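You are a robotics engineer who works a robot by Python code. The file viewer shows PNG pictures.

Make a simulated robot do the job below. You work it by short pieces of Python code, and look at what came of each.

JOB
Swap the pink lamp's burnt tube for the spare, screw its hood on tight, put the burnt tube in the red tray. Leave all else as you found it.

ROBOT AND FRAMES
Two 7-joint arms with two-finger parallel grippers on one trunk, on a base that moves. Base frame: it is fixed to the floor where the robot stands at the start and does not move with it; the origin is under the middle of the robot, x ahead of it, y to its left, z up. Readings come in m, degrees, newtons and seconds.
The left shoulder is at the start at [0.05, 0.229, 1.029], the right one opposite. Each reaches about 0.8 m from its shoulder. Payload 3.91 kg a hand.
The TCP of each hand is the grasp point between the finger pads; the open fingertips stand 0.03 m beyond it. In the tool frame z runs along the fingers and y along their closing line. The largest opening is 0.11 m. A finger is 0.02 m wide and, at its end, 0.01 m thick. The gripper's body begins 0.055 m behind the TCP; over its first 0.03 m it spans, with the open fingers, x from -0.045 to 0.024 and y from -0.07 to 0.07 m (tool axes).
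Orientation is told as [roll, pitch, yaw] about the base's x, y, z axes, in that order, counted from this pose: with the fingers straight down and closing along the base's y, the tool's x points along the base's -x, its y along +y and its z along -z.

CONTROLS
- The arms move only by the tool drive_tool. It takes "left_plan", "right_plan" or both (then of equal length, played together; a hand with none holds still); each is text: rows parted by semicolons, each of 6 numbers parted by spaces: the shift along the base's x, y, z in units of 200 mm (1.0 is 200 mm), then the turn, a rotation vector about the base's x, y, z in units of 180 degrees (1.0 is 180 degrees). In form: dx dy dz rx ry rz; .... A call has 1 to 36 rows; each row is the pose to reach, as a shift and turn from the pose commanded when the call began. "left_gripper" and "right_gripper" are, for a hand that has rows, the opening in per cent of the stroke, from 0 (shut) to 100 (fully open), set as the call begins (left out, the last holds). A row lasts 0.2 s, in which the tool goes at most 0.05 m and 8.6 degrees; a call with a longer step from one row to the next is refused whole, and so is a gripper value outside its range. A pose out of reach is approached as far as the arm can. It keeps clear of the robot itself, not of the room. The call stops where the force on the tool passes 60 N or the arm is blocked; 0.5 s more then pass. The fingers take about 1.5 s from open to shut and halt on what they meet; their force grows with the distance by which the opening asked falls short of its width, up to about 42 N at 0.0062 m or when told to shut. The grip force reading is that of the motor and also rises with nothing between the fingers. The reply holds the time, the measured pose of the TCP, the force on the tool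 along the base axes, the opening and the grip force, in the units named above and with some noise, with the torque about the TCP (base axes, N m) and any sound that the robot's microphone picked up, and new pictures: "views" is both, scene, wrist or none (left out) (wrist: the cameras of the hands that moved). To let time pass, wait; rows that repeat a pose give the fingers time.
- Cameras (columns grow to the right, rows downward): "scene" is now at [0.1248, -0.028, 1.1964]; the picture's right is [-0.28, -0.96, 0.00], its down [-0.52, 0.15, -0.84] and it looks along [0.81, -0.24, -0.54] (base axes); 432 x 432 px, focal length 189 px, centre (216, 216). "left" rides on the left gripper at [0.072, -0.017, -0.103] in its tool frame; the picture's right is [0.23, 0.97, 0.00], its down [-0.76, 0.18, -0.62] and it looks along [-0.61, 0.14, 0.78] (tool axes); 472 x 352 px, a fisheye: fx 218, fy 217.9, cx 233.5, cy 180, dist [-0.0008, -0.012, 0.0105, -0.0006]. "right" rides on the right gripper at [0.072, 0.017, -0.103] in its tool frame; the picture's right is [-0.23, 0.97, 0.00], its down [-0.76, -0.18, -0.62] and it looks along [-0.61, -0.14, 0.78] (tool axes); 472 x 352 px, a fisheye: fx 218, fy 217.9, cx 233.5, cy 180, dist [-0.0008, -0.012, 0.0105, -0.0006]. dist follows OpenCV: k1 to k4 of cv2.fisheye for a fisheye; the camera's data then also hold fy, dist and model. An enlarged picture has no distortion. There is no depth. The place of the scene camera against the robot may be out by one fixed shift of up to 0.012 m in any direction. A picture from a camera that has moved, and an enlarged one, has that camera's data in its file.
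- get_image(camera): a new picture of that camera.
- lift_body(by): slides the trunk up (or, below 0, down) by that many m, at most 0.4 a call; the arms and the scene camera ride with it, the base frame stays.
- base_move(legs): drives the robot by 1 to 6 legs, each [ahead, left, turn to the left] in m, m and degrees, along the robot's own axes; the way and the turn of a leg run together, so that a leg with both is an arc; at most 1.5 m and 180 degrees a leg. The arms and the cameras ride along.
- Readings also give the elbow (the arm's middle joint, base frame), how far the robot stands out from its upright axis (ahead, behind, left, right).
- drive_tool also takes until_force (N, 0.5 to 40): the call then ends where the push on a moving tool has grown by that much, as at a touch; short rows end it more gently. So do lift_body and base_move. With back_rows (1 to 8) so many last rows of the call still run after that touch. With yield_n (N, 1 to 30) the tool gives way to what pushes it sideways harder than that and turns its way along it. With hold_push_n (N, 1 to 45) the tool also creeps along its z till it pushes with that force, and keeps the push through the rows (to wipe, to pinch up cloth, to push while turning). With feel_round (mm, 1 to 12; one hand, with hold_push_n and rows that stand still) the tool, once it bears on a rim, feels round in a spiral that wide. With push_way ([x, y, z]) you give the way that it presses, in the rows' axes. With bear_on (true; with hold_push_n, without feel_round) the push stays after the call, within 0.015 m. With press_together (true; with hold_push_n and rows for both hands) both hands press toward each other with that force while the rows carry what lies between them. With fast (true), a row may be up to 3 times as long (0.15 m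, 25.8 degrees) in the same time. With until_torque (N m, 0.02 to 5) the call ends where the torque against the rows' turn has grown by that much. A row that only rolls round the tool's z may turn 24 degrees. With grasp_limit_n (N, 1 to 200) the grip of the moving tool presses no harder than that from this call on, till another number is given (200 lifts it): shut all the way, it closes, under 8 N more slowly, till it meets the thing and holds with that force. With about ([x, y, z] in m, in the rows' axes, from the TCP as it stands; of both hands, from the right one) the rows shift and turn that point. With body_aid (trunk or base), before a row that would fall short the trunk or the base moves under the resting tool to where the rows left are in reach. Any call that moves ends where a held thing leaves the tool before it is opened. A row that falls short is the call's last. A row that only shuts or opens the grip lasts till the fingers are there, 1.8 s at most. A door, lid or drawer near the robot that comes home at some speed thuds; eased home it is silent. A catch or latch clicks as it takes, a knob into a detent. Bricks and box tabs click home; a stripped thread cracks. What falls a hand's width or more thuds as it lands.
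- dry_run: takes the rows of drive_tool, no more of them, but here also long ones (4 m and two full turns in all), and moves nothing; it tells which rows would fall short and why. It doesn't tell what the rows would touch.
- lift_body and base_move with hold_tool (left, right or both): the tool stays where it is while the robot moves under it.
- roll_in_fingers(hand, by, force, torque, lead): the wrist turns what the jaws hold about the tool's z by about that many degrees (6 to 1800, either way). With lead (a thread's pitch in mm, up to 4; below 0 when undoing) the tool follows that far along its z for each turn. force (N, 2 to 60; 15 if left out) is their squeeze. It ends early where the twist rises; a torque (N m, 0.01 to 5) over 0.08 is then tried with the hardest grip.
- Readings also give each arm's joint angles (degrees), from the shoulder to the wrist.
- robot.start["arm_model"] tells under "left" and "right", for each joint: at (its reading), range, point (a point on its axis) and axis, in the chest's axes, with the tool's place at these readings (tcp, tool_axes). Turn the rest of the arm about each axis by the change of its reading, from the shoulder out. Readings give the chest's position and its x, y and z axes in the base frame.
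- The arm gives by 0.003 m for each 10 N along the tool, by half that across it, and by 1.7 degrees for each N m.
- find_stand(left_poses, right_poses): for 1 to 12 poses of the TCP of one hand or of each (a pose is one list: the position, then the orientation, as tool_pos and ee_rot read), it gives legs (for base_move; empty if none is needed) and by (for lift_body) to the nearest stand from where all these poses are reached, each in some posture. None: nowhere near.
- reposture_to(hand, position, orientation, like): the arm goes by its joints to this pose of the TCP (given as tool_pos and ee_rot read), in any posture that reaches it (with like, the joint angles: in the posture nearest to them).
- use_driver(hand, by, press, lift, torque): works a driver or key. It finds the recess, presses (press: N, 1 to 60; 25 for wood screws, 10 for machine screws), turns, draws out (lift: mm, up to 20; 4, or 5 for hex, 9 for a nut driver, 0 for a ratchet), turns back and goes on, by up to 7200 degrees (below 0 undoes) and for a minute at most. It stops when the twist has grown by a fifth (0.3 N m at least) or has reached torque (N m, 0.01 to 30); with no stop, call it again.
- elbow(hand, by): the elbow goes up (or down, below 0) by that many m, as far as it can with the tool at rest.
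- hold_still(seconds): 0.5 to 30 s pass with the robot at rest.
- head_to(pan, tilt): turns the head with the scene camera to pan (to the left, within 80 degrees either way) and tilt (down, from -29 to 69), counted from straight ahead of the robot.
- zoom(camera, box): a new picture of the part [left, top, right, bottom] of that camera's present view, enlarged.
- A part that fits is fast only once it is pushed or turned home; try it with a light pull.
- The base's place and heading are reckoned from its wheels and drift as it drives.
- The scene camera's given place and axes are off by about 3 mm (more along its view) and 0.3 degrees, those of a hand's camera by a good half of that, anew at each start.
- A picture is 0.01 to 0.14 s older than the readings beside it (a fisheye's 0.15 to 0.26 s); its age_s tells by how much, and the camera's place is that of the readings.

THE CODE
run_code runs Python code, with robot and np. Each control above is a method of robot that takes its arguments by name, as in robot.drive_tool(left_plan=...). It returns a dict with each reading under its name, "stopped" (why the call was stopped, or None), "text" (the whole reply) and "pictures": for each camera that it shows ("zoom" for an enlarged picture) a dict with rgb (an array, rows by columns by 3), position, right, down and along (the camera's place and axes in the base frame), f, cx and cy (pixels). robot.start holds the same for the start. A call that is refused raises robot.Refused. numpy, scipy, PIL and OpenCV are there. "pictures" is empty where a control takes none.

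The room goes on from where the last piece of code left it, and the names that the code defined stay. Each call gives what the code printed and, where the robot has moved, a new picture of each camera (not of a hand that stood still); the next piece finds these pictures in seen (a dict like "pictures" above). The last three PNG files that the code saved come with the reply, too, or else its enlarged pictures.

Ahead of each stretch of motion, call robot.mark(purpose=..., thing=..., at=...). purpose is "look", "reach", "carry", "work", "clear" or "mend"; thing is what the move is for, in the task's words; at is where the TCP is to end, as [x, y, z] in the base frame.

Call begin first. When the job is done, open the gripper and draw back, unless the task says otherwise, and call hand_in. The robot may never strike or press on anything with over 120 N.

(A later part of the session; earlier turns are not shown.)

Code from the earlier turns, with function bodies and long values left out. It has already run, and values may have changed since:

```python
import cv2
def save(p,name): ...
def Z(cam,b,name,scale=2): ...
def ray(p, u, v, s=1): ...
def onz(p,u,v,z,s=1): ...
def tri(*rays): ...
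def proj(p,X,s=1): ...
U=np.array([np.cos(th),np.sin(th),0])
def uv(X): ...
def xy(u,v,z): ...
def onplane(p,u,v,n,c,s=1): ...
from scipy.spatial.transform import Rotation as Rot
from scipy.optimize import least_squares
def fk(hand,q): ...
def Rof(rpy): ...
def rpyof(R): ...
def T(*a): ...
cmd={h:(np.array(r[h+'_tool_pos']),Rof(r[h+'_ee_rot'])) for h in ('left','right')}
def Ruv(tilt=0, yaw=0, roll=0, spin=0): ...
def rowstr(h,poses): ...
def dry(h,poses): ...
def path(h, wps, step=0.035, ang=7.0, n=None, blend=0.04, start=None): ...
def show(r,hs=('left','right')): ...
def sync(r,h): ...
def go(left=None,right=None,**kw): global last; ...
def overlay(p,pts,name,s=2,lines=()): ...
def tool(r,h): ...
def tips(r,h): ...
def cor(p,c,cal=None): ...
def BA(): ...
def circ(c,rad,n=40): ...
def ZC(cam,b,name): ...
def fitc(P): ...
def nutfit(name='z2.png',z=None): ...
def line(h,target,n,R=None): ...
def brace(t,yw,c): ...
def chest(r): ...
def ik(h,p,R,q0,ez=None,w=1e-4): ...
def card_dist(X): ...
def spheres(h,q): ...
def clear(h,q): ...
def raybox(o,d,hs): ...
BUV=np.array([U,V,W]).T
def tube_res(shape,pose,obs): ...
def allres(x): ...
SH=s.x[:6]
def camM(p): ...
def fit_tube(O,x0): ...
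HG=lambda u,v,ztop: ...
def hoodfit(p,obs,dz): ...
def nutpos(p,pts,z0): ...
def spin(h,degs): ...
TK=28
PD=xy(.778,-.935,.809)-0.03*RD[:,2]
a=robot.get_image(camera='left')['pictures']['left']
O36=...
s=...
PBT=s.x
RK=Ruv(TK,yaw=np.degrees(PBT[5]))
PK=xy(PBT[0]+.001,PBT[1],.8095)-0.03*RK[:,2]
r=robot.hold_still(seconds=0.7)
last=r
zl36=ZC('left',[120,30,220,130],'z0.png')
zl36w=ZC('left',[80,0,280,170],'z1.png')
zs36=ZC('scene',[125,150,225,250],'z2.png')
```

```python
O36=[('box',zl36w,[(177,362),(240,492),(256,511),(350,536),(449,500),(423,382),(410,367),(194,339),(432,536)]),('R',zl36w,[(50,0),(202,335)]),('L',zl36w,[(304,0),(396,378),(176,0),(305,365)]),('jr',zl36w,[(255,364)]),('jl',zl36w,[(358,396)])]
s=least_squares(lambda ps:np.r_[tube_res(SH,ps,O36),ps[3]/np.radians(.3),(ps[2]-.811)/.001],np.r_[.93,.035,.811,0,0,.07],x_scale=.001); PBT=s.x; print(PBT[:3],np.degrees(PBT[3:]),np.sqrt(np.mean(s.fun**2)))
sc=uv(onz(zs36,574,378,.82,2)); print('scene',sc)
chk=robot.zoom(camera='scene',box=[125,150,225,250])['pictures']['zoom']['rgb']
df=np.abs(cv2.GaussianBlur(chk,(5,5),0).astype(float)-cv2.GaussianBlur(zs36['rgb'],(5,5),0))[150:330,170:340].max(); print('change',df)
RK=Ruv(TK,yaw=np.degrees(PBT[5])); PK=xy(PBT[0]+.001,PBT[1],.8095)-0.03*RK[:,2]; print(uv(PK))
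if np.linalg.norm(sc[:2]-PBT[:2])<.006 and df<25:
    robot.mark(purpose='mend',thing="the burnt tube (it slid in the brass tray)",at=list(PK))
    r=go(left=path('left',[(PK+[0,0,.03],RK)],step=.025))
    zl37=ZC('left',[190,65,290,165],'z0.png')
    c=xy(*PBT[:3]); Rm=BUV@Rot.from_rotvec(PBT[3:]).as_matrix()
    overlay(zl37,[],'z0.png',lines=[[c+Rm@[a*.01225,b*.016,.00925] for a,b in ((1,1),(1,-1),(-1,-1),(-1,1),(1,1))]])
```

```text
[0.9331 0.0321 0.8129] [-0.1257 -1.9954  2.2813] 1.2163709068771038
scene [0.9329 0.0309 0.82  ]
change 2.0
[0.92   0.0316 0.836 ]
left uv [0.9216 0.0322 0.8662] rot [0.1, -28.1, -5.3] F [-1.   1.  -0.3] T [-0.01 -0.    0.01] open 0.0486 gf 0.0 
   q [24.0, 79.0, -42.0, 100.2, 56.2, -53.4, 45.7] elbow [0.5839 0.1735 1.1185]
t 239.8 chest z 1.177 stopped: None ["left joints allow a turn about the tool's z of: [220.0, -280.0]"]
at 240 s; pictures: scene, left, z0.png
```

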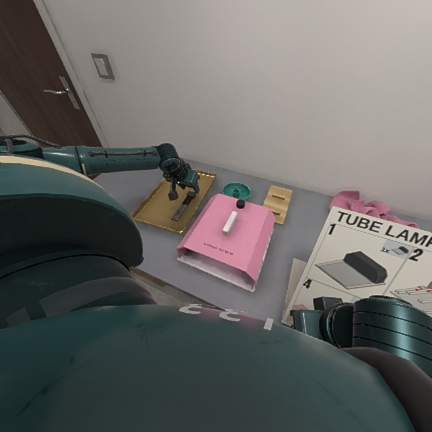

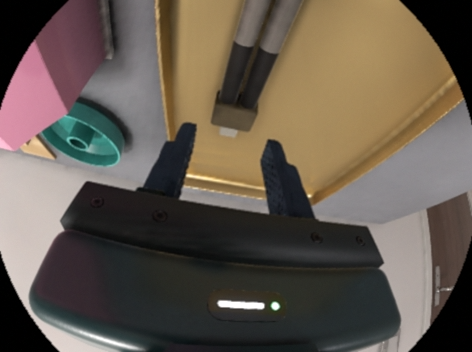

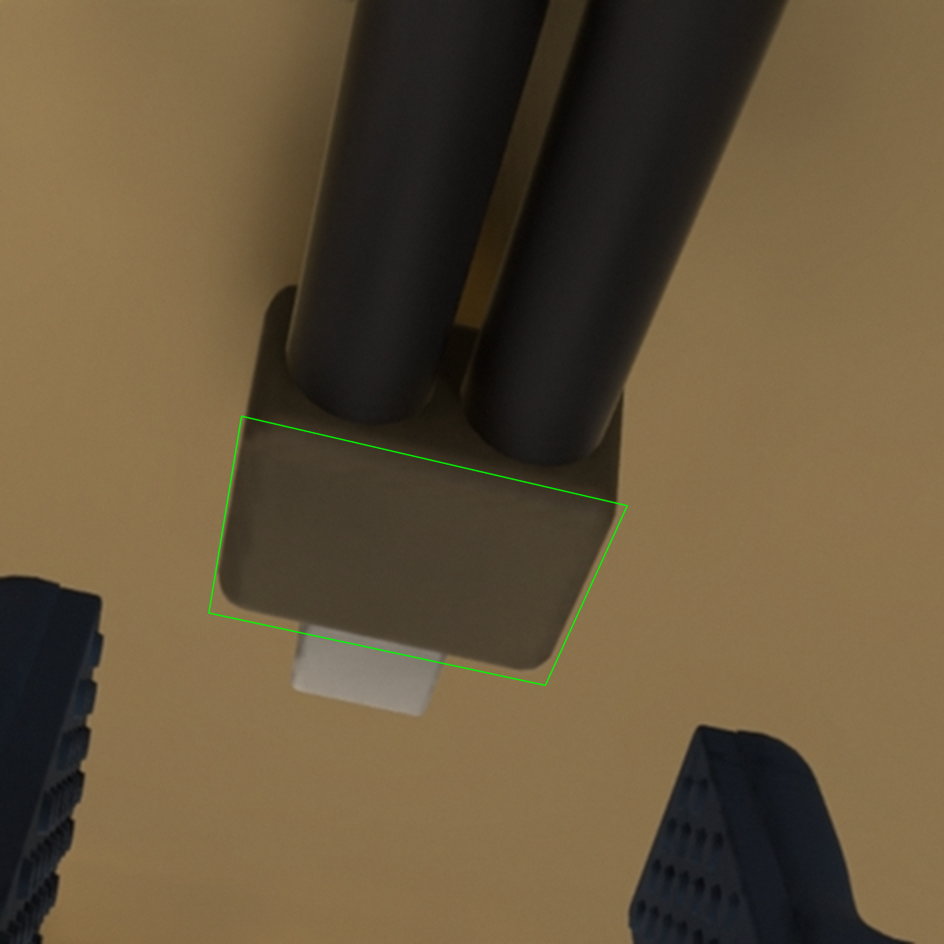

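```python
robot.mark(purpose='reach',thing="the burnt tube",at=list(PK))
r=go(left=path('left',[(PK,RK)],step=.01))
zl38=ZC('left',[160,85,310,200],'z1.png')
r=go(left=[(PK,RK)]*4,left_gripper=0,grasp_limit_n=35)
zl39=ZC('left',[160,85,310,200],'z0.png')
PC=xy(.911,-.25,1.17); RC=Ruv(TK,yaw=24)
pl=path('left',[(PK+[0,0,.14],RK),(PC,RC)],step=.03,blend=.05)
d=dry('left',pl); print(len(pl),d)
if .030<r['left_opening']<.033 and 'every row' in d:
    robot.mark(purpose='carry',thing="the burnt tube (to the red tray)",at=list(PD))
    r=go(left=pl); show(r,['right'])
    zl40=ZC('left',[160,85,310,200],'z2.png')
```

```text
left uv [0.9206 0.0315 0.8362] rot [-0.1, -28.0, -5.3] F [ 0.6 -0.2 -0.2] T [-0.02 -0.01  0.01] open 0.0486 gf 0.0 
   q [22.3, 76.2, -43.2, 97.3, 53.2, -50.7, 46.2] elbow [0.5835 0.1688 1.1025]
t 241.1 chest z 1.177 stopped: None ["left joints allow a turn about the tool's z of: [220.0, -280.0]"]
left uv [0.9205 0.0315 0.8362] rot [-0.1, -28.2, -5.3] F [-0.1 -0.9  0.1] T [-0.    0.01  0.03] open 0.0309 gf 32.9 
   q [22.3, 76.2, -43.2, 97.3, 53.2, -50.7, 46.2] elbow [0.5835 0.1688 1.1025]
t 242.7 chest z 1.177 stopped: None ['left_mean force: [0.38, -0.07, 0.04]', 'right_mean force: [0.0, -0.09, -0.01]', "left joints allow a turn about the tool's z of: [220.0, -280.0]"]
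18 every row is in reach
left uv [ 0.9122 -0.2495  1.1715] rot [0.1, -27.8, 16.5] F [ 0.3 -0.4 -0.3] T [-0.02 -0.03  0.01] open 0.0309 gf 33.4 
   q [103.6, 36.2, -78.9, 94.0, 73.6, -111.1, 91.1] elbow [ 0.7471 -0.0158  1.242 ]
t 246.8 chest z 1.1767 stopped: None ["left joints allow a turn about the tool's z of: [260.0, -80.0]"]
right uv [ 0.6064 -0.4191  0.9104] rot [0.3, -13.9, 11.6] F [ 0.5  0.2 -0.5] T [ 0.   -0.01  0.  ] open 0.0 gf 32.6 
   q [74.1, 26.3, -96.1, 135.2, -122.7, 86.8, -105.8] elbow [ 0.5634 -0.7351  1.0987]
t 246.8 chest z 1.1767 stopped: None ["left joints allow a turn about the tool's z of: [260.0, -80.0]"]
at 247 s; pictures: scene, left, z1.png, z0.png, z2.png
```

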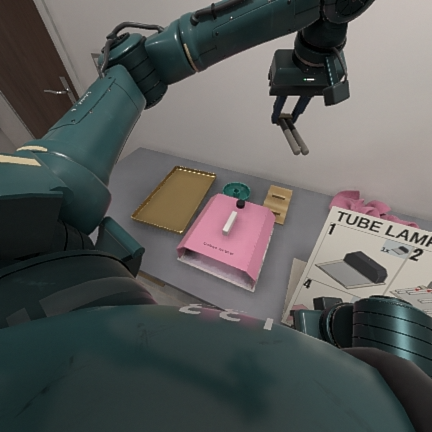

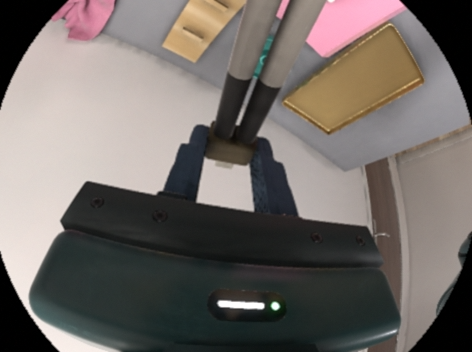

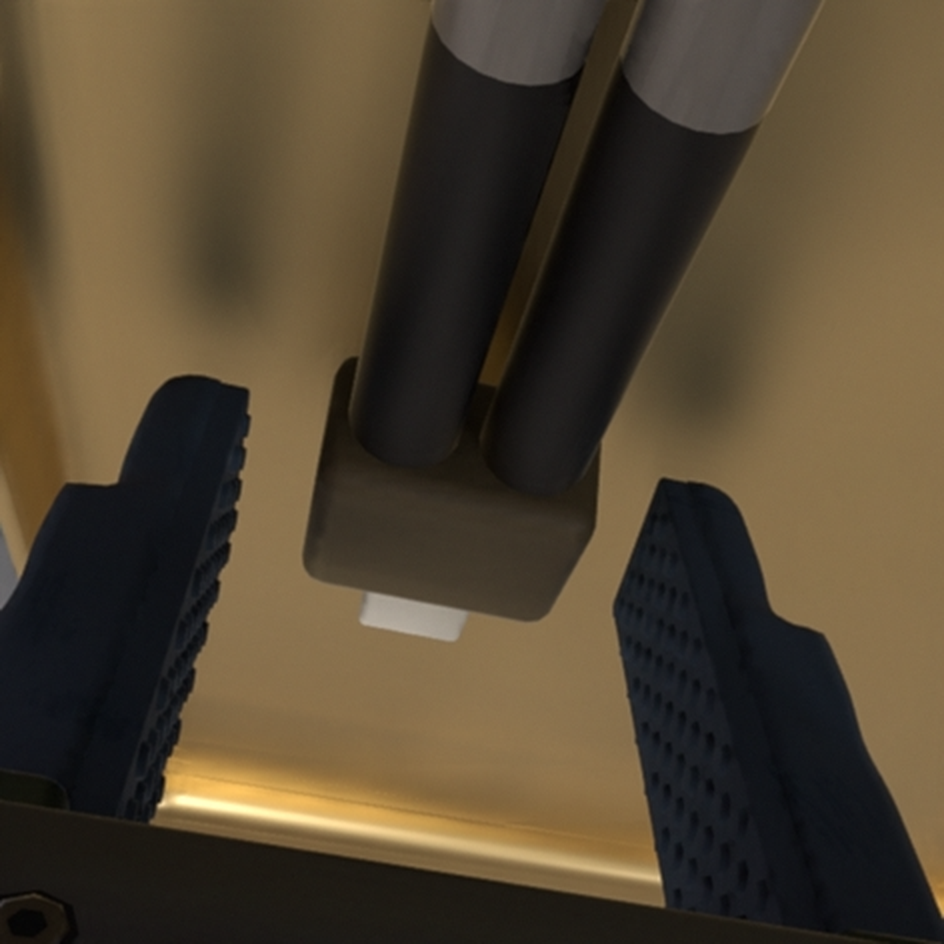

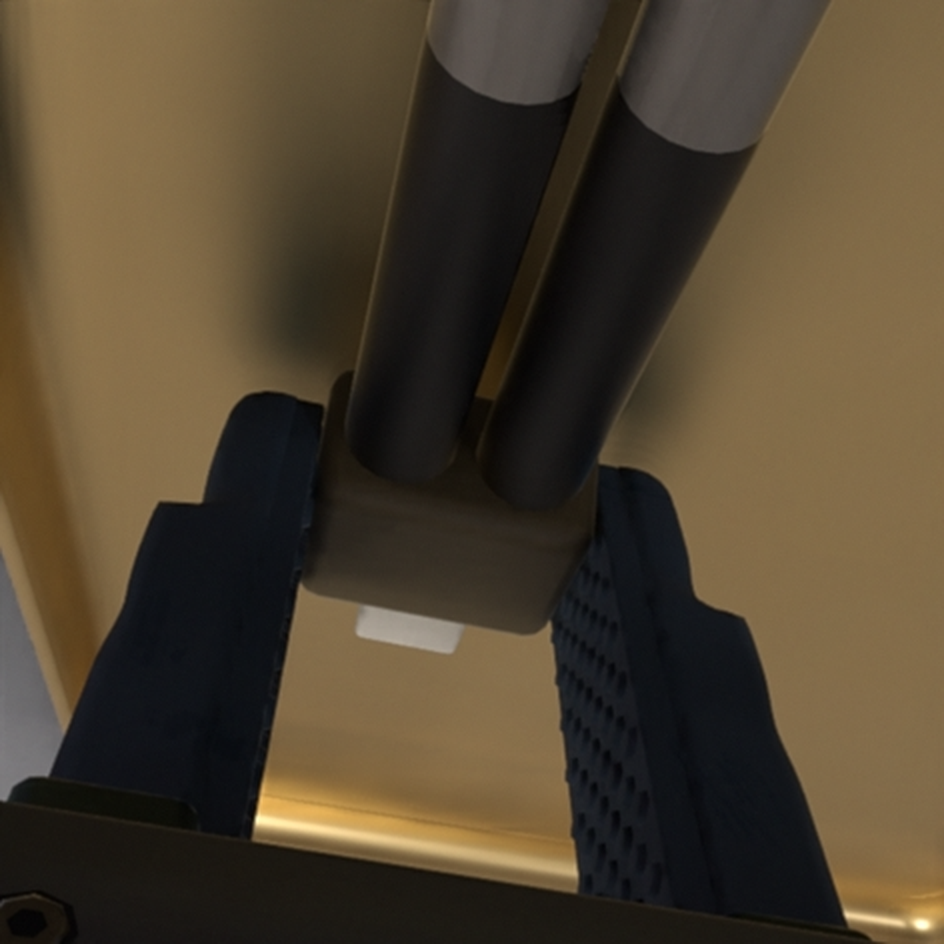

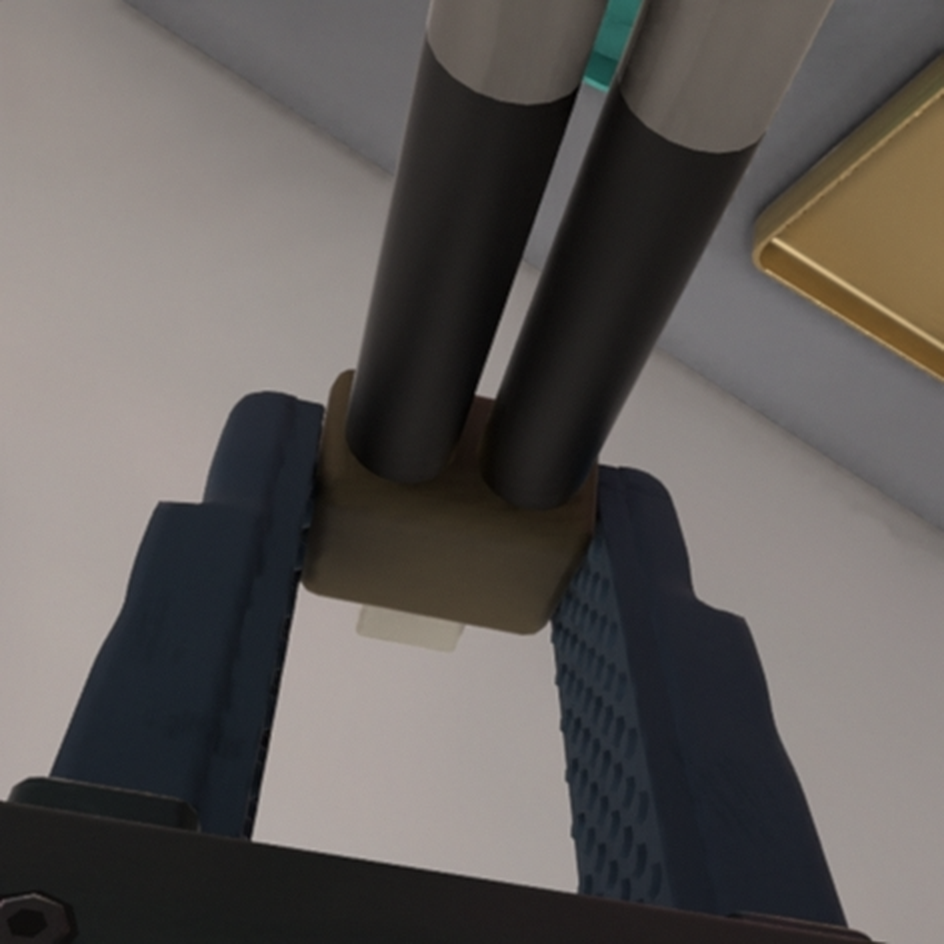

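```python
keep=last; bx,by,bh=keep['robot x, y, heading']; b0=uv(np.array([bx,by,0])); print(b0,bh)
goal=np.array([.225,-.58]); ok=True
for a,hd in [(0,0),(.33,0),(.66,0),(1,0),(1,-8),(1,-16),(1,-24)]:
    b=b0[:2]+(goal-b0[:2])*a; Cz=Rot.from_euler('z',bh+hd,degrees=True).as_matrix(); last={'chest position':xy(*b,1.177),'chest axes':Cz.T}
    cl_,cr_=clear('left',keep['left_joint angles']),clear('right',keep['right_joint angles']); wv=min(uv(x)[1]-r_ for x,r_ in spheres('right',keep['right_joint angles'])[0])+1.21
    print(a,hd,round(cl_,3),round(cr_,3),round(wv,3)); ok&=min(cl_,cr_,wv)>.025
last=keep
g=xy(*goal,0)[:2]-[bx,by]; h_=np.radians(bh); leg=[round(float(g@[np.cos(h_),np.sin(h_)]),3),round(float(g@[-np.sin(h_),np.cos(h_)]),3),0]; print(leg)
if ok:
    r=robot.base_move(legs=[leg,[0,0,-24]]); last=r; show(r); print(r['robot x, y, heading']); sync(r,'left'); sync(r,'right')
    S3=r['pictures']['scene']; print(proj(S3,xy(.72,-.935,.82)))
    L4=robot.get_image(camera='left')['pictures']['left']; print(proj(L4,xy(.72,-.935,.82)))
    def ZA(cam,P,X,half,name):
        u_,v_=proj(P,X); H_,W_=P['rgb'].shape[:2]; return ZC(cam,[int(max(u_-half,0)),int(max(v_-half,0)),int(min(u_+half,W_)),int(min(v_+half,H_))],name)
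    zs41=ZA('scene',S3,xy(.72,-.91,.82),50,'z0.png'); zl41=ZA('left',L4,xy(.72,-.91,.82),60,'z1.png')
```

```text
[ 0.3472 -0.3088  0.    ] -23.9
0 0 0.161 0.044 0.407
0.33 0 0.124 0.08 0.317
0.66 0 0.088 0.115 0.228
1 0 0.071 0.152 0.135
1 -8 0.072 0.167 0.109
1 -16 0.07 0.186 0.092
1 -24 0.07 0.21 0.084
[-0.043, -0.294, 0]
left uv [ 0.762  -0.7566  1.1711] rot [-0.1, -27.8, -8.0] F [ 0.5  0.4 -0.2] T [ 0.   -0.02  0.  ] open 0.0309 gf 32.8 
   q [103.6, 36.3, -78.8, 94.0, 73.5, -111.1, 91.1] elbow [ 0.71   -0.4742  1.2423]
right uv [ 0.4146 -0.7851  0.9093] rot [0.2, -14.0, -12.8] F [0.1 0.  0.7] T [-0.02 -0.02 -0.01] open 0.0 gf 32.0 
   q [74.1, 26.3, -96.1, 135.3, -122.7, 86.8, -105.8] elbow [ 0.2419 -1.0549  1.097 ]
t 251.3 chest z 1.177 stopped: None []
[0.1397, -0.6023, -48.5]
[315.4935 229.3247]
[157.7931 -43.6676]
at 251 s; pictures: scene, right, left, z0.png, z1.png
```

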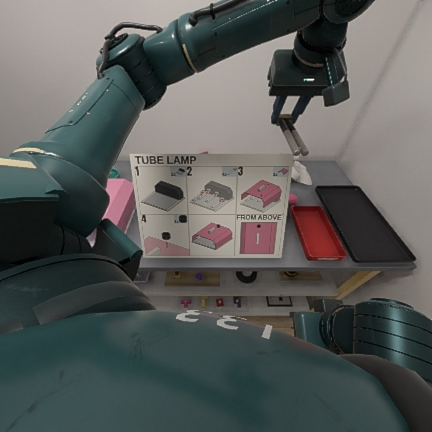

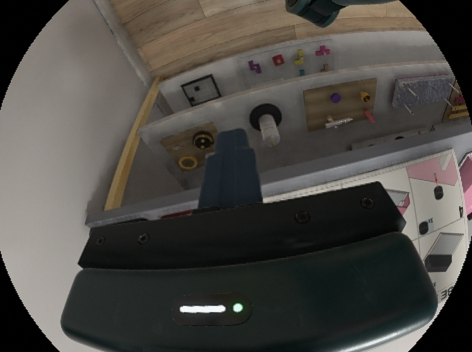

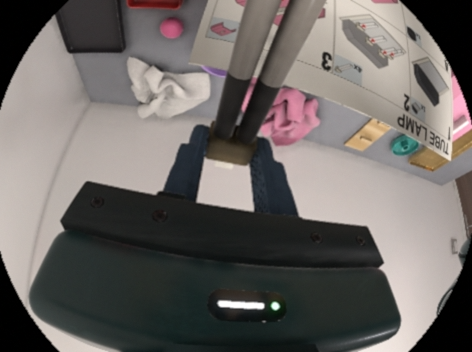

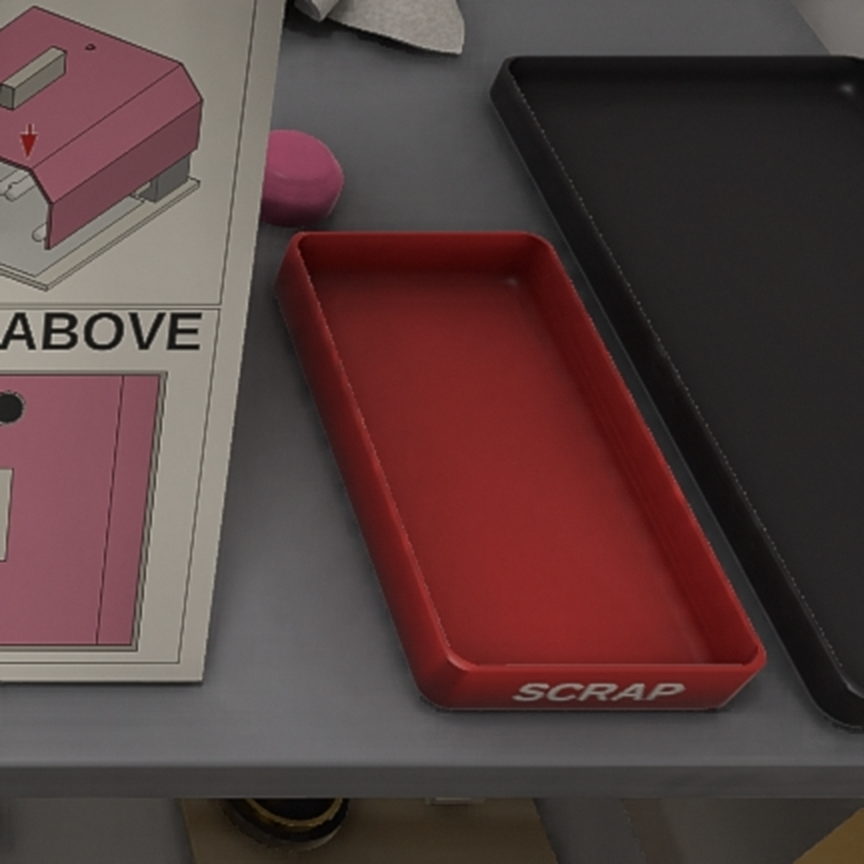

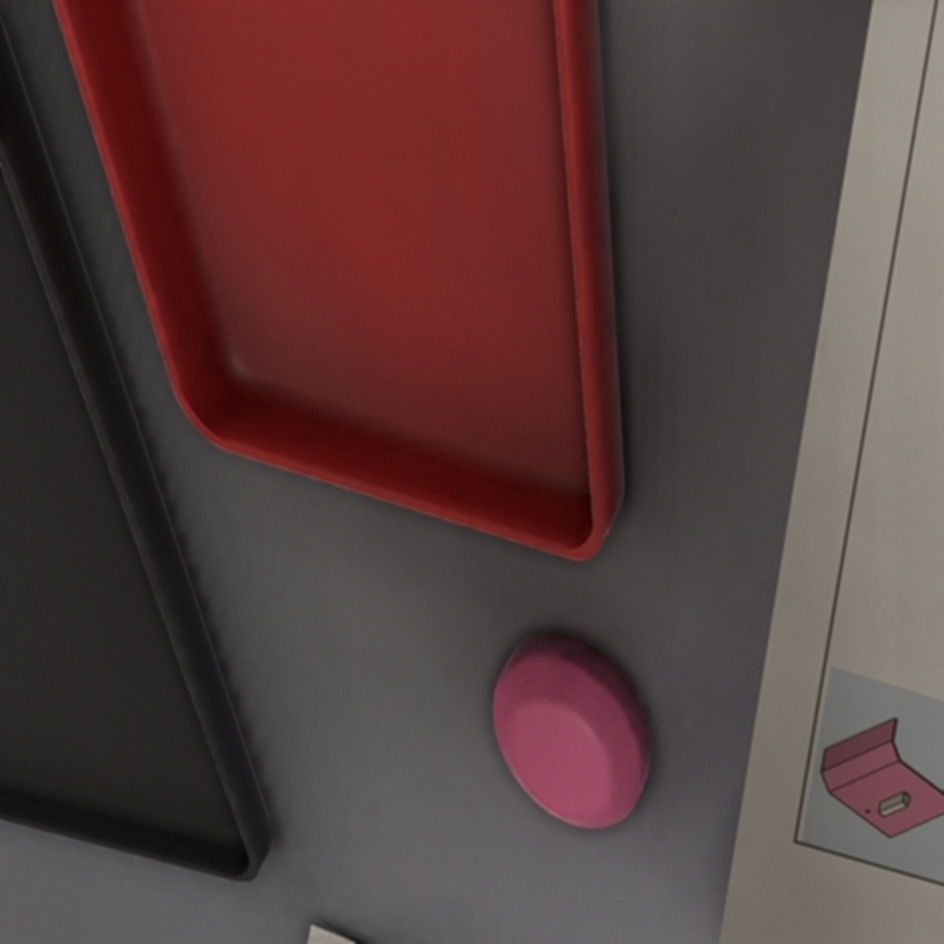

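```python
for z in (.825,.83):
    print('scene',z,[uv(onz(zs41,*px,z,2)) for px in [(420,232),(600,667),(360,430),(650,440)]])
    print('left',z,[uv(onz(zl41,*px,z,2)) for px in [(400,507),(580,200),(113,200)]])
print('card',uv(onz(zs41,203,681,.798,2)))
# tube spans -0.142..+0.029 about the plug's centre; the plug's centre is 0.012 ahead of the TCP
a=uv(onz(zs41,420,232,.828,2));b=uv(onz(zs41,600,667,.828,2));l_=uv(onz(zs41,360,430,.828,2));r_=uv(onz(zs41,650,440,.828,2))
uc=(a[0]+b[0])/2; vc=(l_[1]+r_[1])/2; print(uc,vc)
PD=xy(uc+.0565-.012,vc,.835); RD=Ruv(TK)
pl=path('left',[(PD+[0,0,.32],RD),(PD+[0,0,.05],RD)],step=.03,blend=.05)
print(len(pl),dry('left',pl+[(PD,RD)]))
q=np.array(last['left_joint angles'])
for p_,R_ in (pl+[(PD,RD)])[::2]+[(PD,RD)]:
    q,e,pts=ik('left',p_,R_,q); ez=spheres('left',q)[3][3][2]; q2,_,_=ik('left',p_,R_,q,ez-.07)
    print(uv(p_),round(ez,3),round(clear('left',q),3),round(clear('left',q2),3))
```

```text
scene 0.825 [array([ 0.8239, -0.9419,  0.825 ]), array([ 0.6143, -0.935 ,  0.825 ]), array([ 0.717 , -0.8839,  0.825 ]), array([ 0.7118, -0.9932,  0.825 ])]
left 0.825 [array([ 0.8281, -0.9391,  0.825 ]), array([ 0.7629, -0.8828,  0.825 ]), array([ 0.7878, -0.9939,  0.825 ])]
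scene 0.83 [array([ 0.819 , -0.9385,  0.83  ]), array([ 0.6114, -0.9316,  0.83  ]), array([ 0.7131, -0.881 ,  0.83  ]), array([ 0.7079, -0.9893,  0.83  ])]
left 0.83 [array([ 0.8259, -0.937 ,  0.83  ]), array([ 0.7615, -0.8814,  0.83  ]), array([ 0.7862, -0.9911,  0.83  ])]
card [ 0.6247 -0.8087  0.798 ]
0.7167693230837976 -0.9365039938918596
17 every row is in reach
[ 0.762  -0.7707  1.1698] 1.243 0.069 0.068
[ 0.7617 -0.8268  1.1648] 1.246 0.068 0.068
[ 0.7615 -0.8829  1.1598] 1.249 0.094 0.094
[ 0.7613 -0.9253  1.1422] 1.243 0.119 0.119
[ 0.7613 -0.9365  1.0962] 1.22 0.109 0.109
[ 0.7613 -0.9365  1.0399] 1.191 0.072 0.072
[ 0.7613 -0.9365  0.9836] 1.163 0.054 0.054
[ 0.7613 -0.9365  0.9272] 1.134 0.044 0.044
[ 0.7613 -0.9365  0.885 ] 1.113 0.041 0.041
[ 0.7613 -0.9365  0.835 ] 1.087 0.045 0.045
at 251 s; pictures: scene
```

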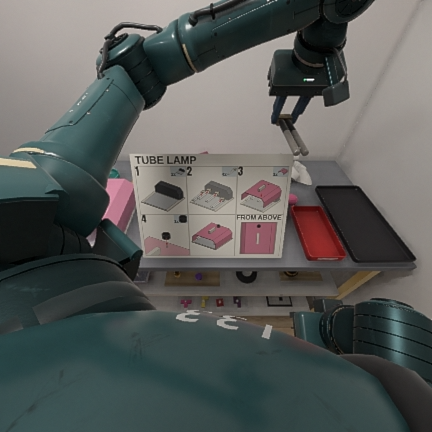

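```python
PD=xy(.7635,-.939,.835)
pl=path('left',[(PD+[0,0,.32],RD),(PD+[0,0,.045],RD)],step=.03,blend=.05)
robot.mark(purpose='carry',thing="the burnt tube (into the red tray)",at=list(PD))
r=go(left=pl)
zs42=ZC('scene',[250,160,370,280],'z0.png')
p,R=tool(r,'left')
for a in (-.130,.041): print(proj(zs42,p+a*U-[0,0,.026],2),proj(zs42,xy(uv(p)[0]+a,uv(p)[1],.828),2))
```

```text
left uv [ 0.7638 -0.9398  0.8791] rot [0.1, -28.1, -8.2] F [-0.2 -0.  -1.1] T [-0.01 -0.03 -0.02] open 0.0309 gf 32.6 
   q [80.2, -0.4, -100.4, 42.9, 61.8, -74.9, 91.8] elbow [ 0.6295 -0.6561  1.1237]
t 255.2 chest z 1.1775 stopped: None ["left joints allow a turn about the tool's z of: [260.0, -80.0]"]
[579.2201 614.6193] [551.9668 647.8037]
[435.2271 317.7377] [416.4737 353.4923]
at 255 s; pictures: scene, left, z0.png
```

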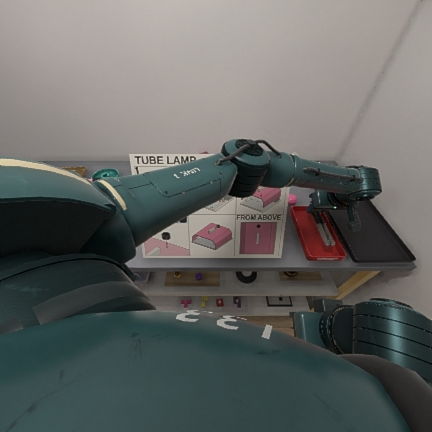

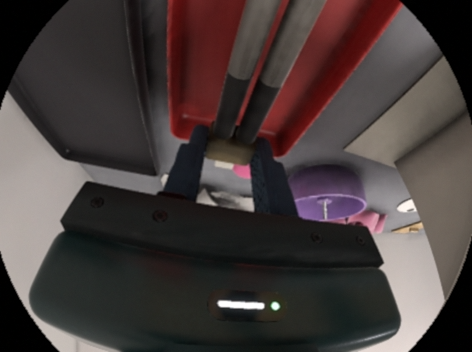

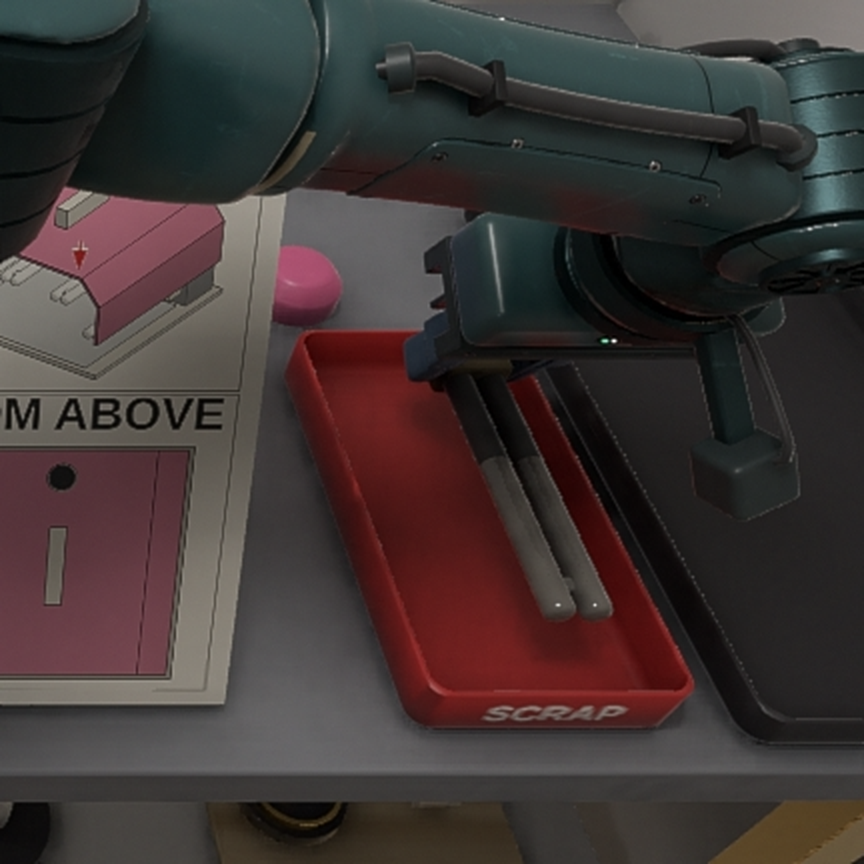

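```python
r=go(left=[(PD+[0,0,a],RD) for a in (.04,.035,.03,.025,.02,.015,.011,.008,.006,.004,.0025,.001,-.0005,-.002,-.0035,-.005,-.0065)],until_force=2.5)
if r['stopped'] and r['left_tool_pos'][2]<.843:
    robot.mark(purpose='clear',thing="the burnt tube",at=list(PD+[0,0,.2]))
    r=go(left=[cmd['left']],left_gripper=40)
zs43=ZC('scene',[250,160,370,280],'z0.png')
zl43=ZC('left',[130,40,340,200],'z1.png')
```

```text
left uv [ 0.7636 -0.9396  0.8377] rot [0.2, -28.0, -8.1] F [-1.3 -0.7  1. ] T [ 0.01  0.01 -0.03] open 0.0309 gf 33.2 
   q [75.3, -3.5, -100.6, 35.5, 59.6, -70.3, 90.4] elbow [ 0.6098 -0.6608  1.0938]
t 258.4 chest z 1.1775 stopped: stopped in row 14 (left hand): the force on the tool changed by as much as was asked; the commanded pose now lies on the row's line, as far along as the tool got ["left joints allow a turn about the tool's z of: [260.0, -80.0]", "stopped in row 14 (left hand): the force on the tool changed by as much as was asked; the commanded pose now lies on the row's line, as far along as the tool got"]
left uv [ 0.7636 -0.9396  0.8376] rot [0.2, -28.0, -8.1] F [-0.4 -0.1  0.2] T [ 0.05  0.02 -0.02] open 0.0439 gf 0.1 
   q [75.3, -3.5, -100.6, 35.6, 59.6, -70.4, 90.4] elbow [ 0.6098 -0.6608  1.0938]
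t 258.9 chest z 1.1775 stopped: None ['left_mean force: [-0.09, -0.14, -0.39]', 'right_mean force: [0.34, 0.17, 0.13]', "left joints allow a turn about the tool's z of: [260.0, -80.0]"]
at 259 s; pictures: scene, left, z0.png, z1.png
```

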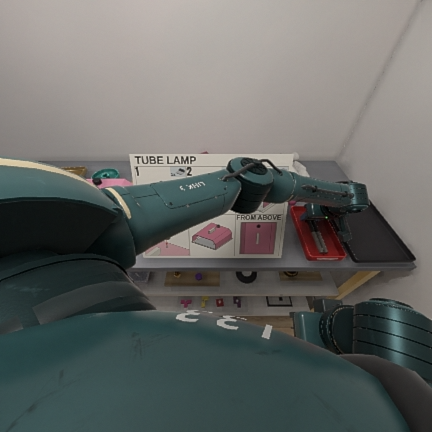

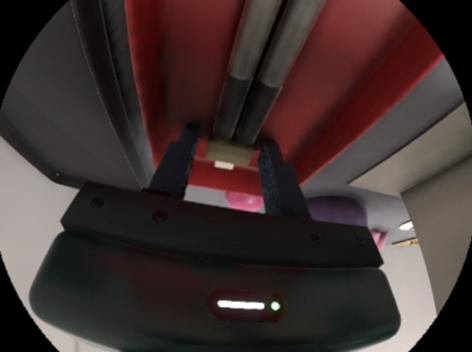

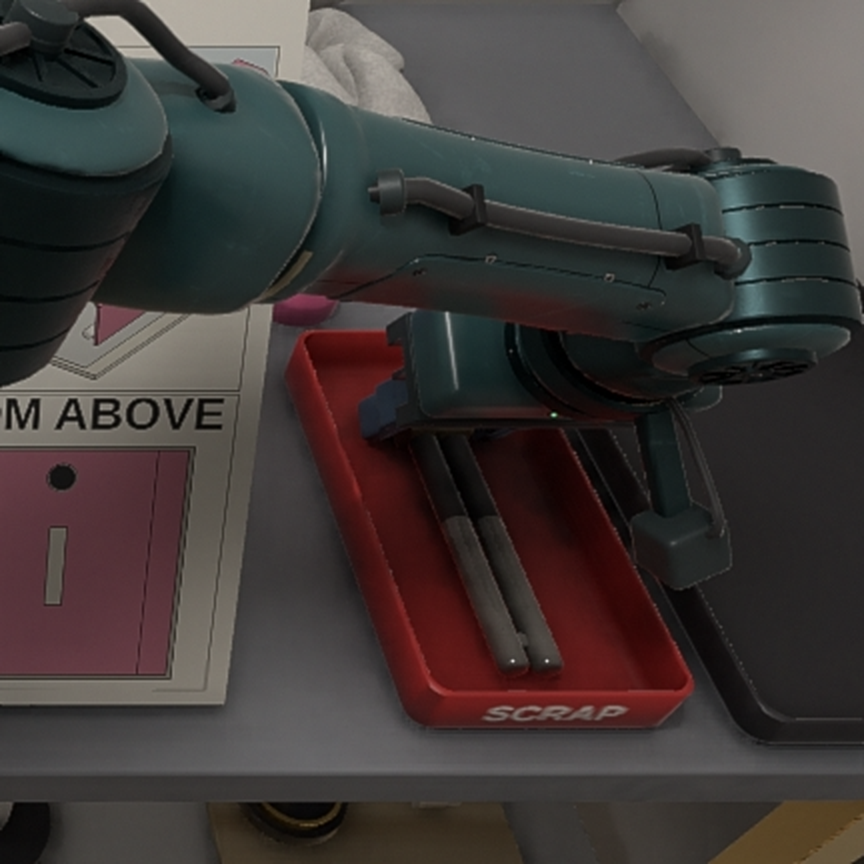

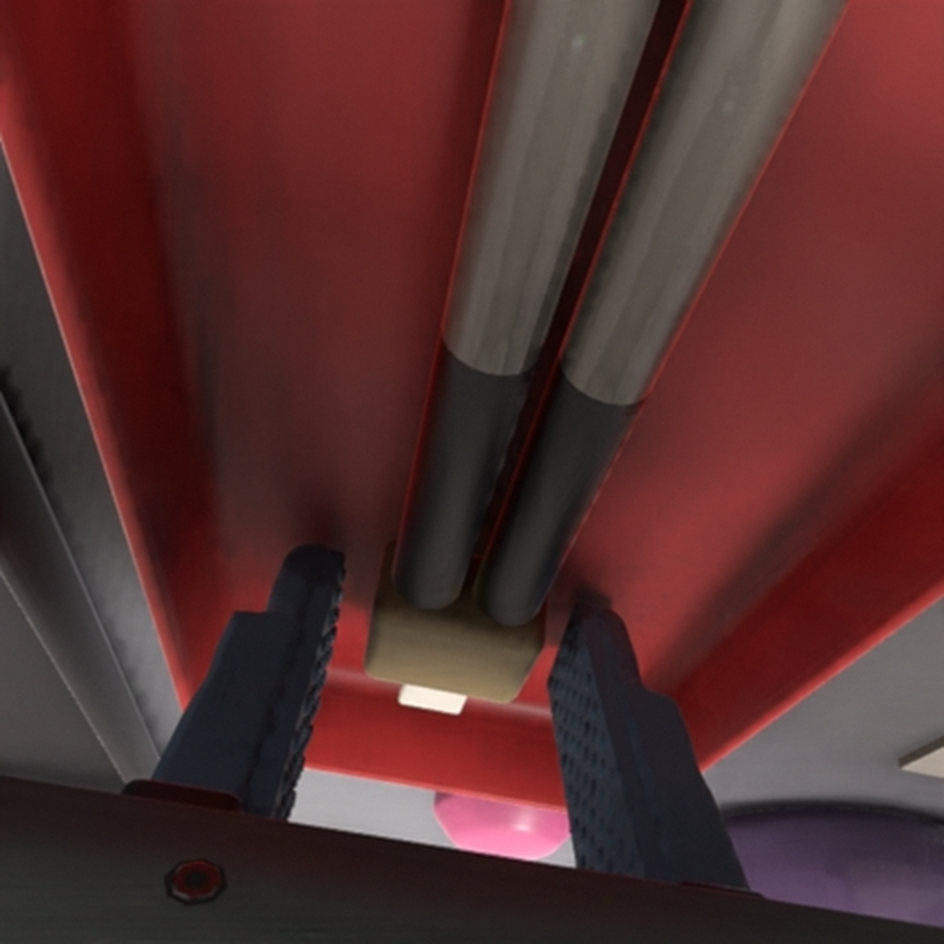

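```python
p,R=cmd['left']
pl=path('left',[(p+[0,0,.08],RD),(xy(.68,-.93,1.07),Ruv(15))],step=.03,blend=.04)
d=dry('left',pl); print(d)
if 'every row' in d:
    r=go(left=pl,right=[cmd['right']]*len(pl),right_gripper=50)
_=ZC('scene',[265,180,365,280],'z0.png')
_=ZC('scene',[60,145,170,255],'z1.png')
_=ZC('left',[380,60,472,200],'z2.png')
```

```text
every row is in reach
left uv [ 0.6795 -0.9312  1.0699] rot [-0.2, -15.1, -7.9] F [-0.1 -0.3 -0.6] T [-0.02 -0.01 -0.01] open 0.0439 gf 0.1 
   q [95.5, 5.1, -84.2, 61.6, 76.8, -99.7, 95.0] elbow [ 0.651  -0.6319  1.2078]
right uv [ 0.4146 -0.7855  0.9092] rot [0.3, -14.0, -12.8] F [-0.8  0.2 -0.4] T [-0.01  0.02  0.01] open 0.0555 gf 0.0 
   q [74.0, 26.4, -96.3, 135.1, -122.9, 86.7, -105.9] elbow [ 0.2442 -1.0546  1.0968]
t 261.4 chest z 1.1784 stopped: None ["left joints allow a turn about the tool's z of: [260.0, -80.0]", "right joints allow a turn about the tool's z of: [300.0, -140.0]"]
at 261 s; pictures: scene, right, left, z0.png, z1.png, z2.png
```

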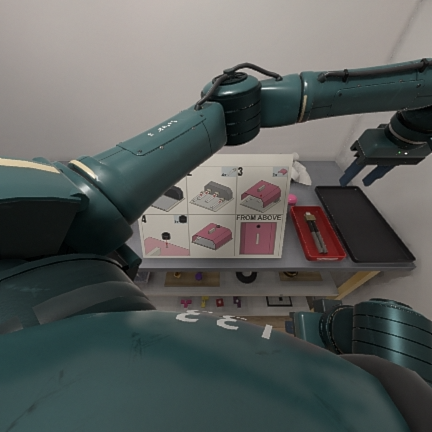

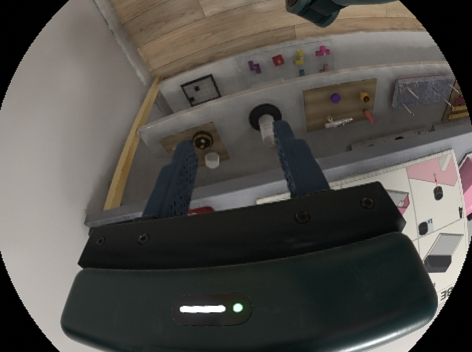

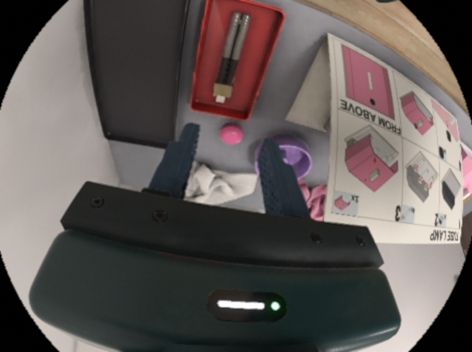

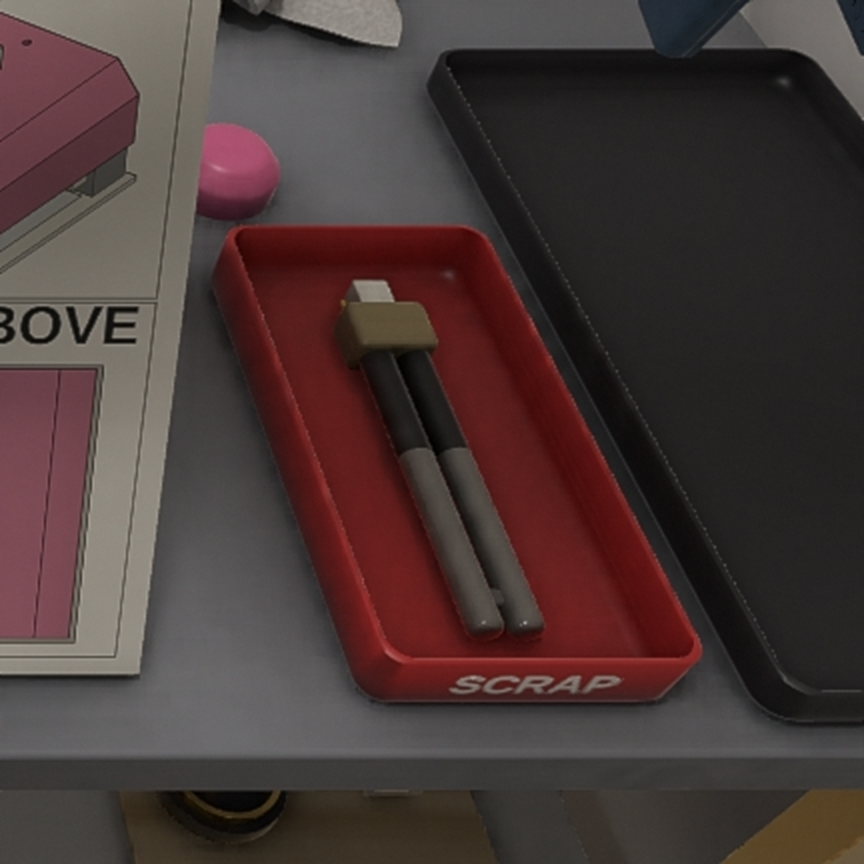

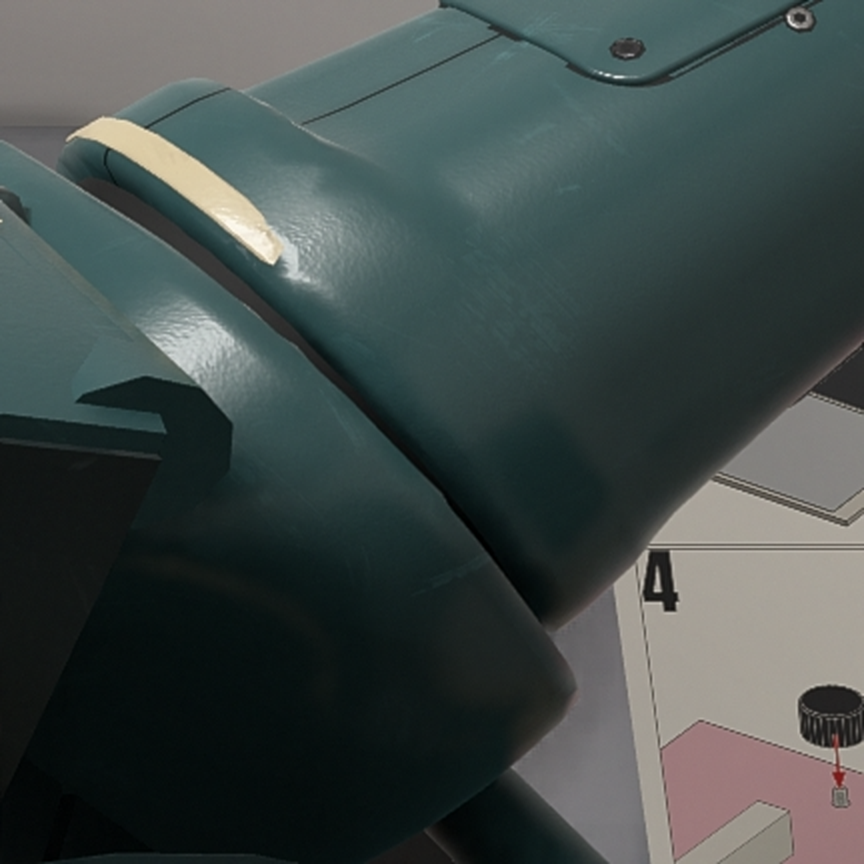

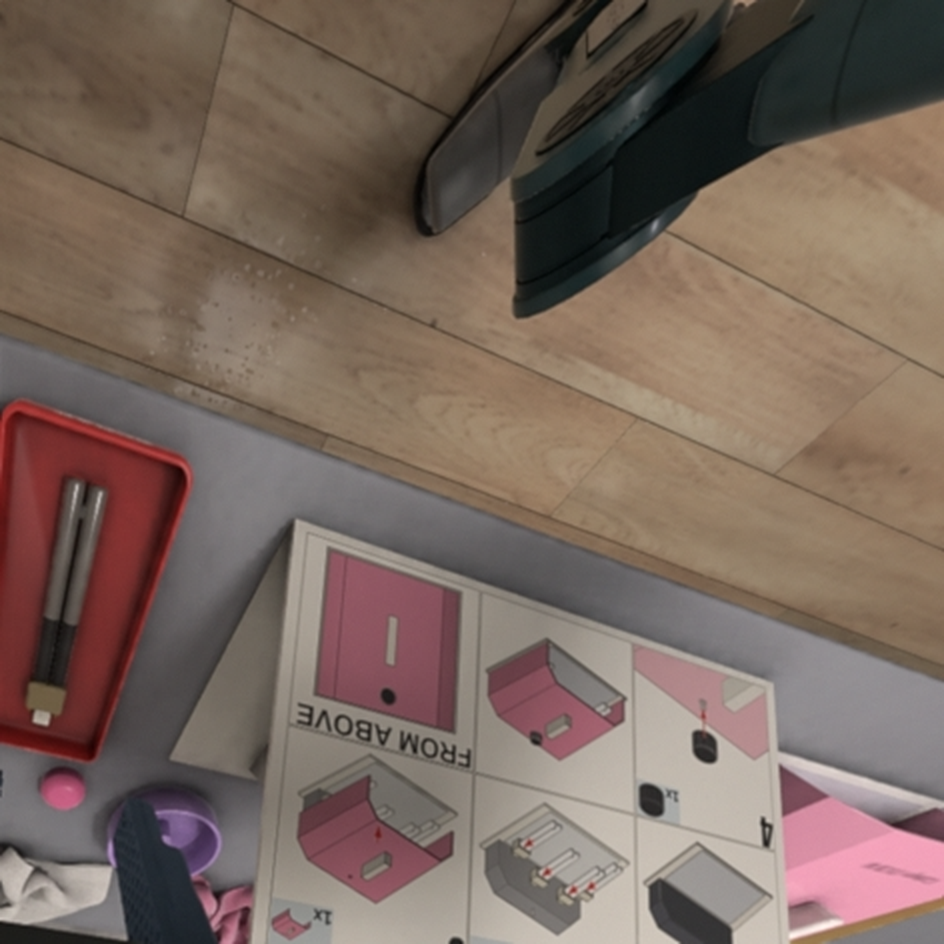

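Request:
hand_in()

```text
Handed in.
```

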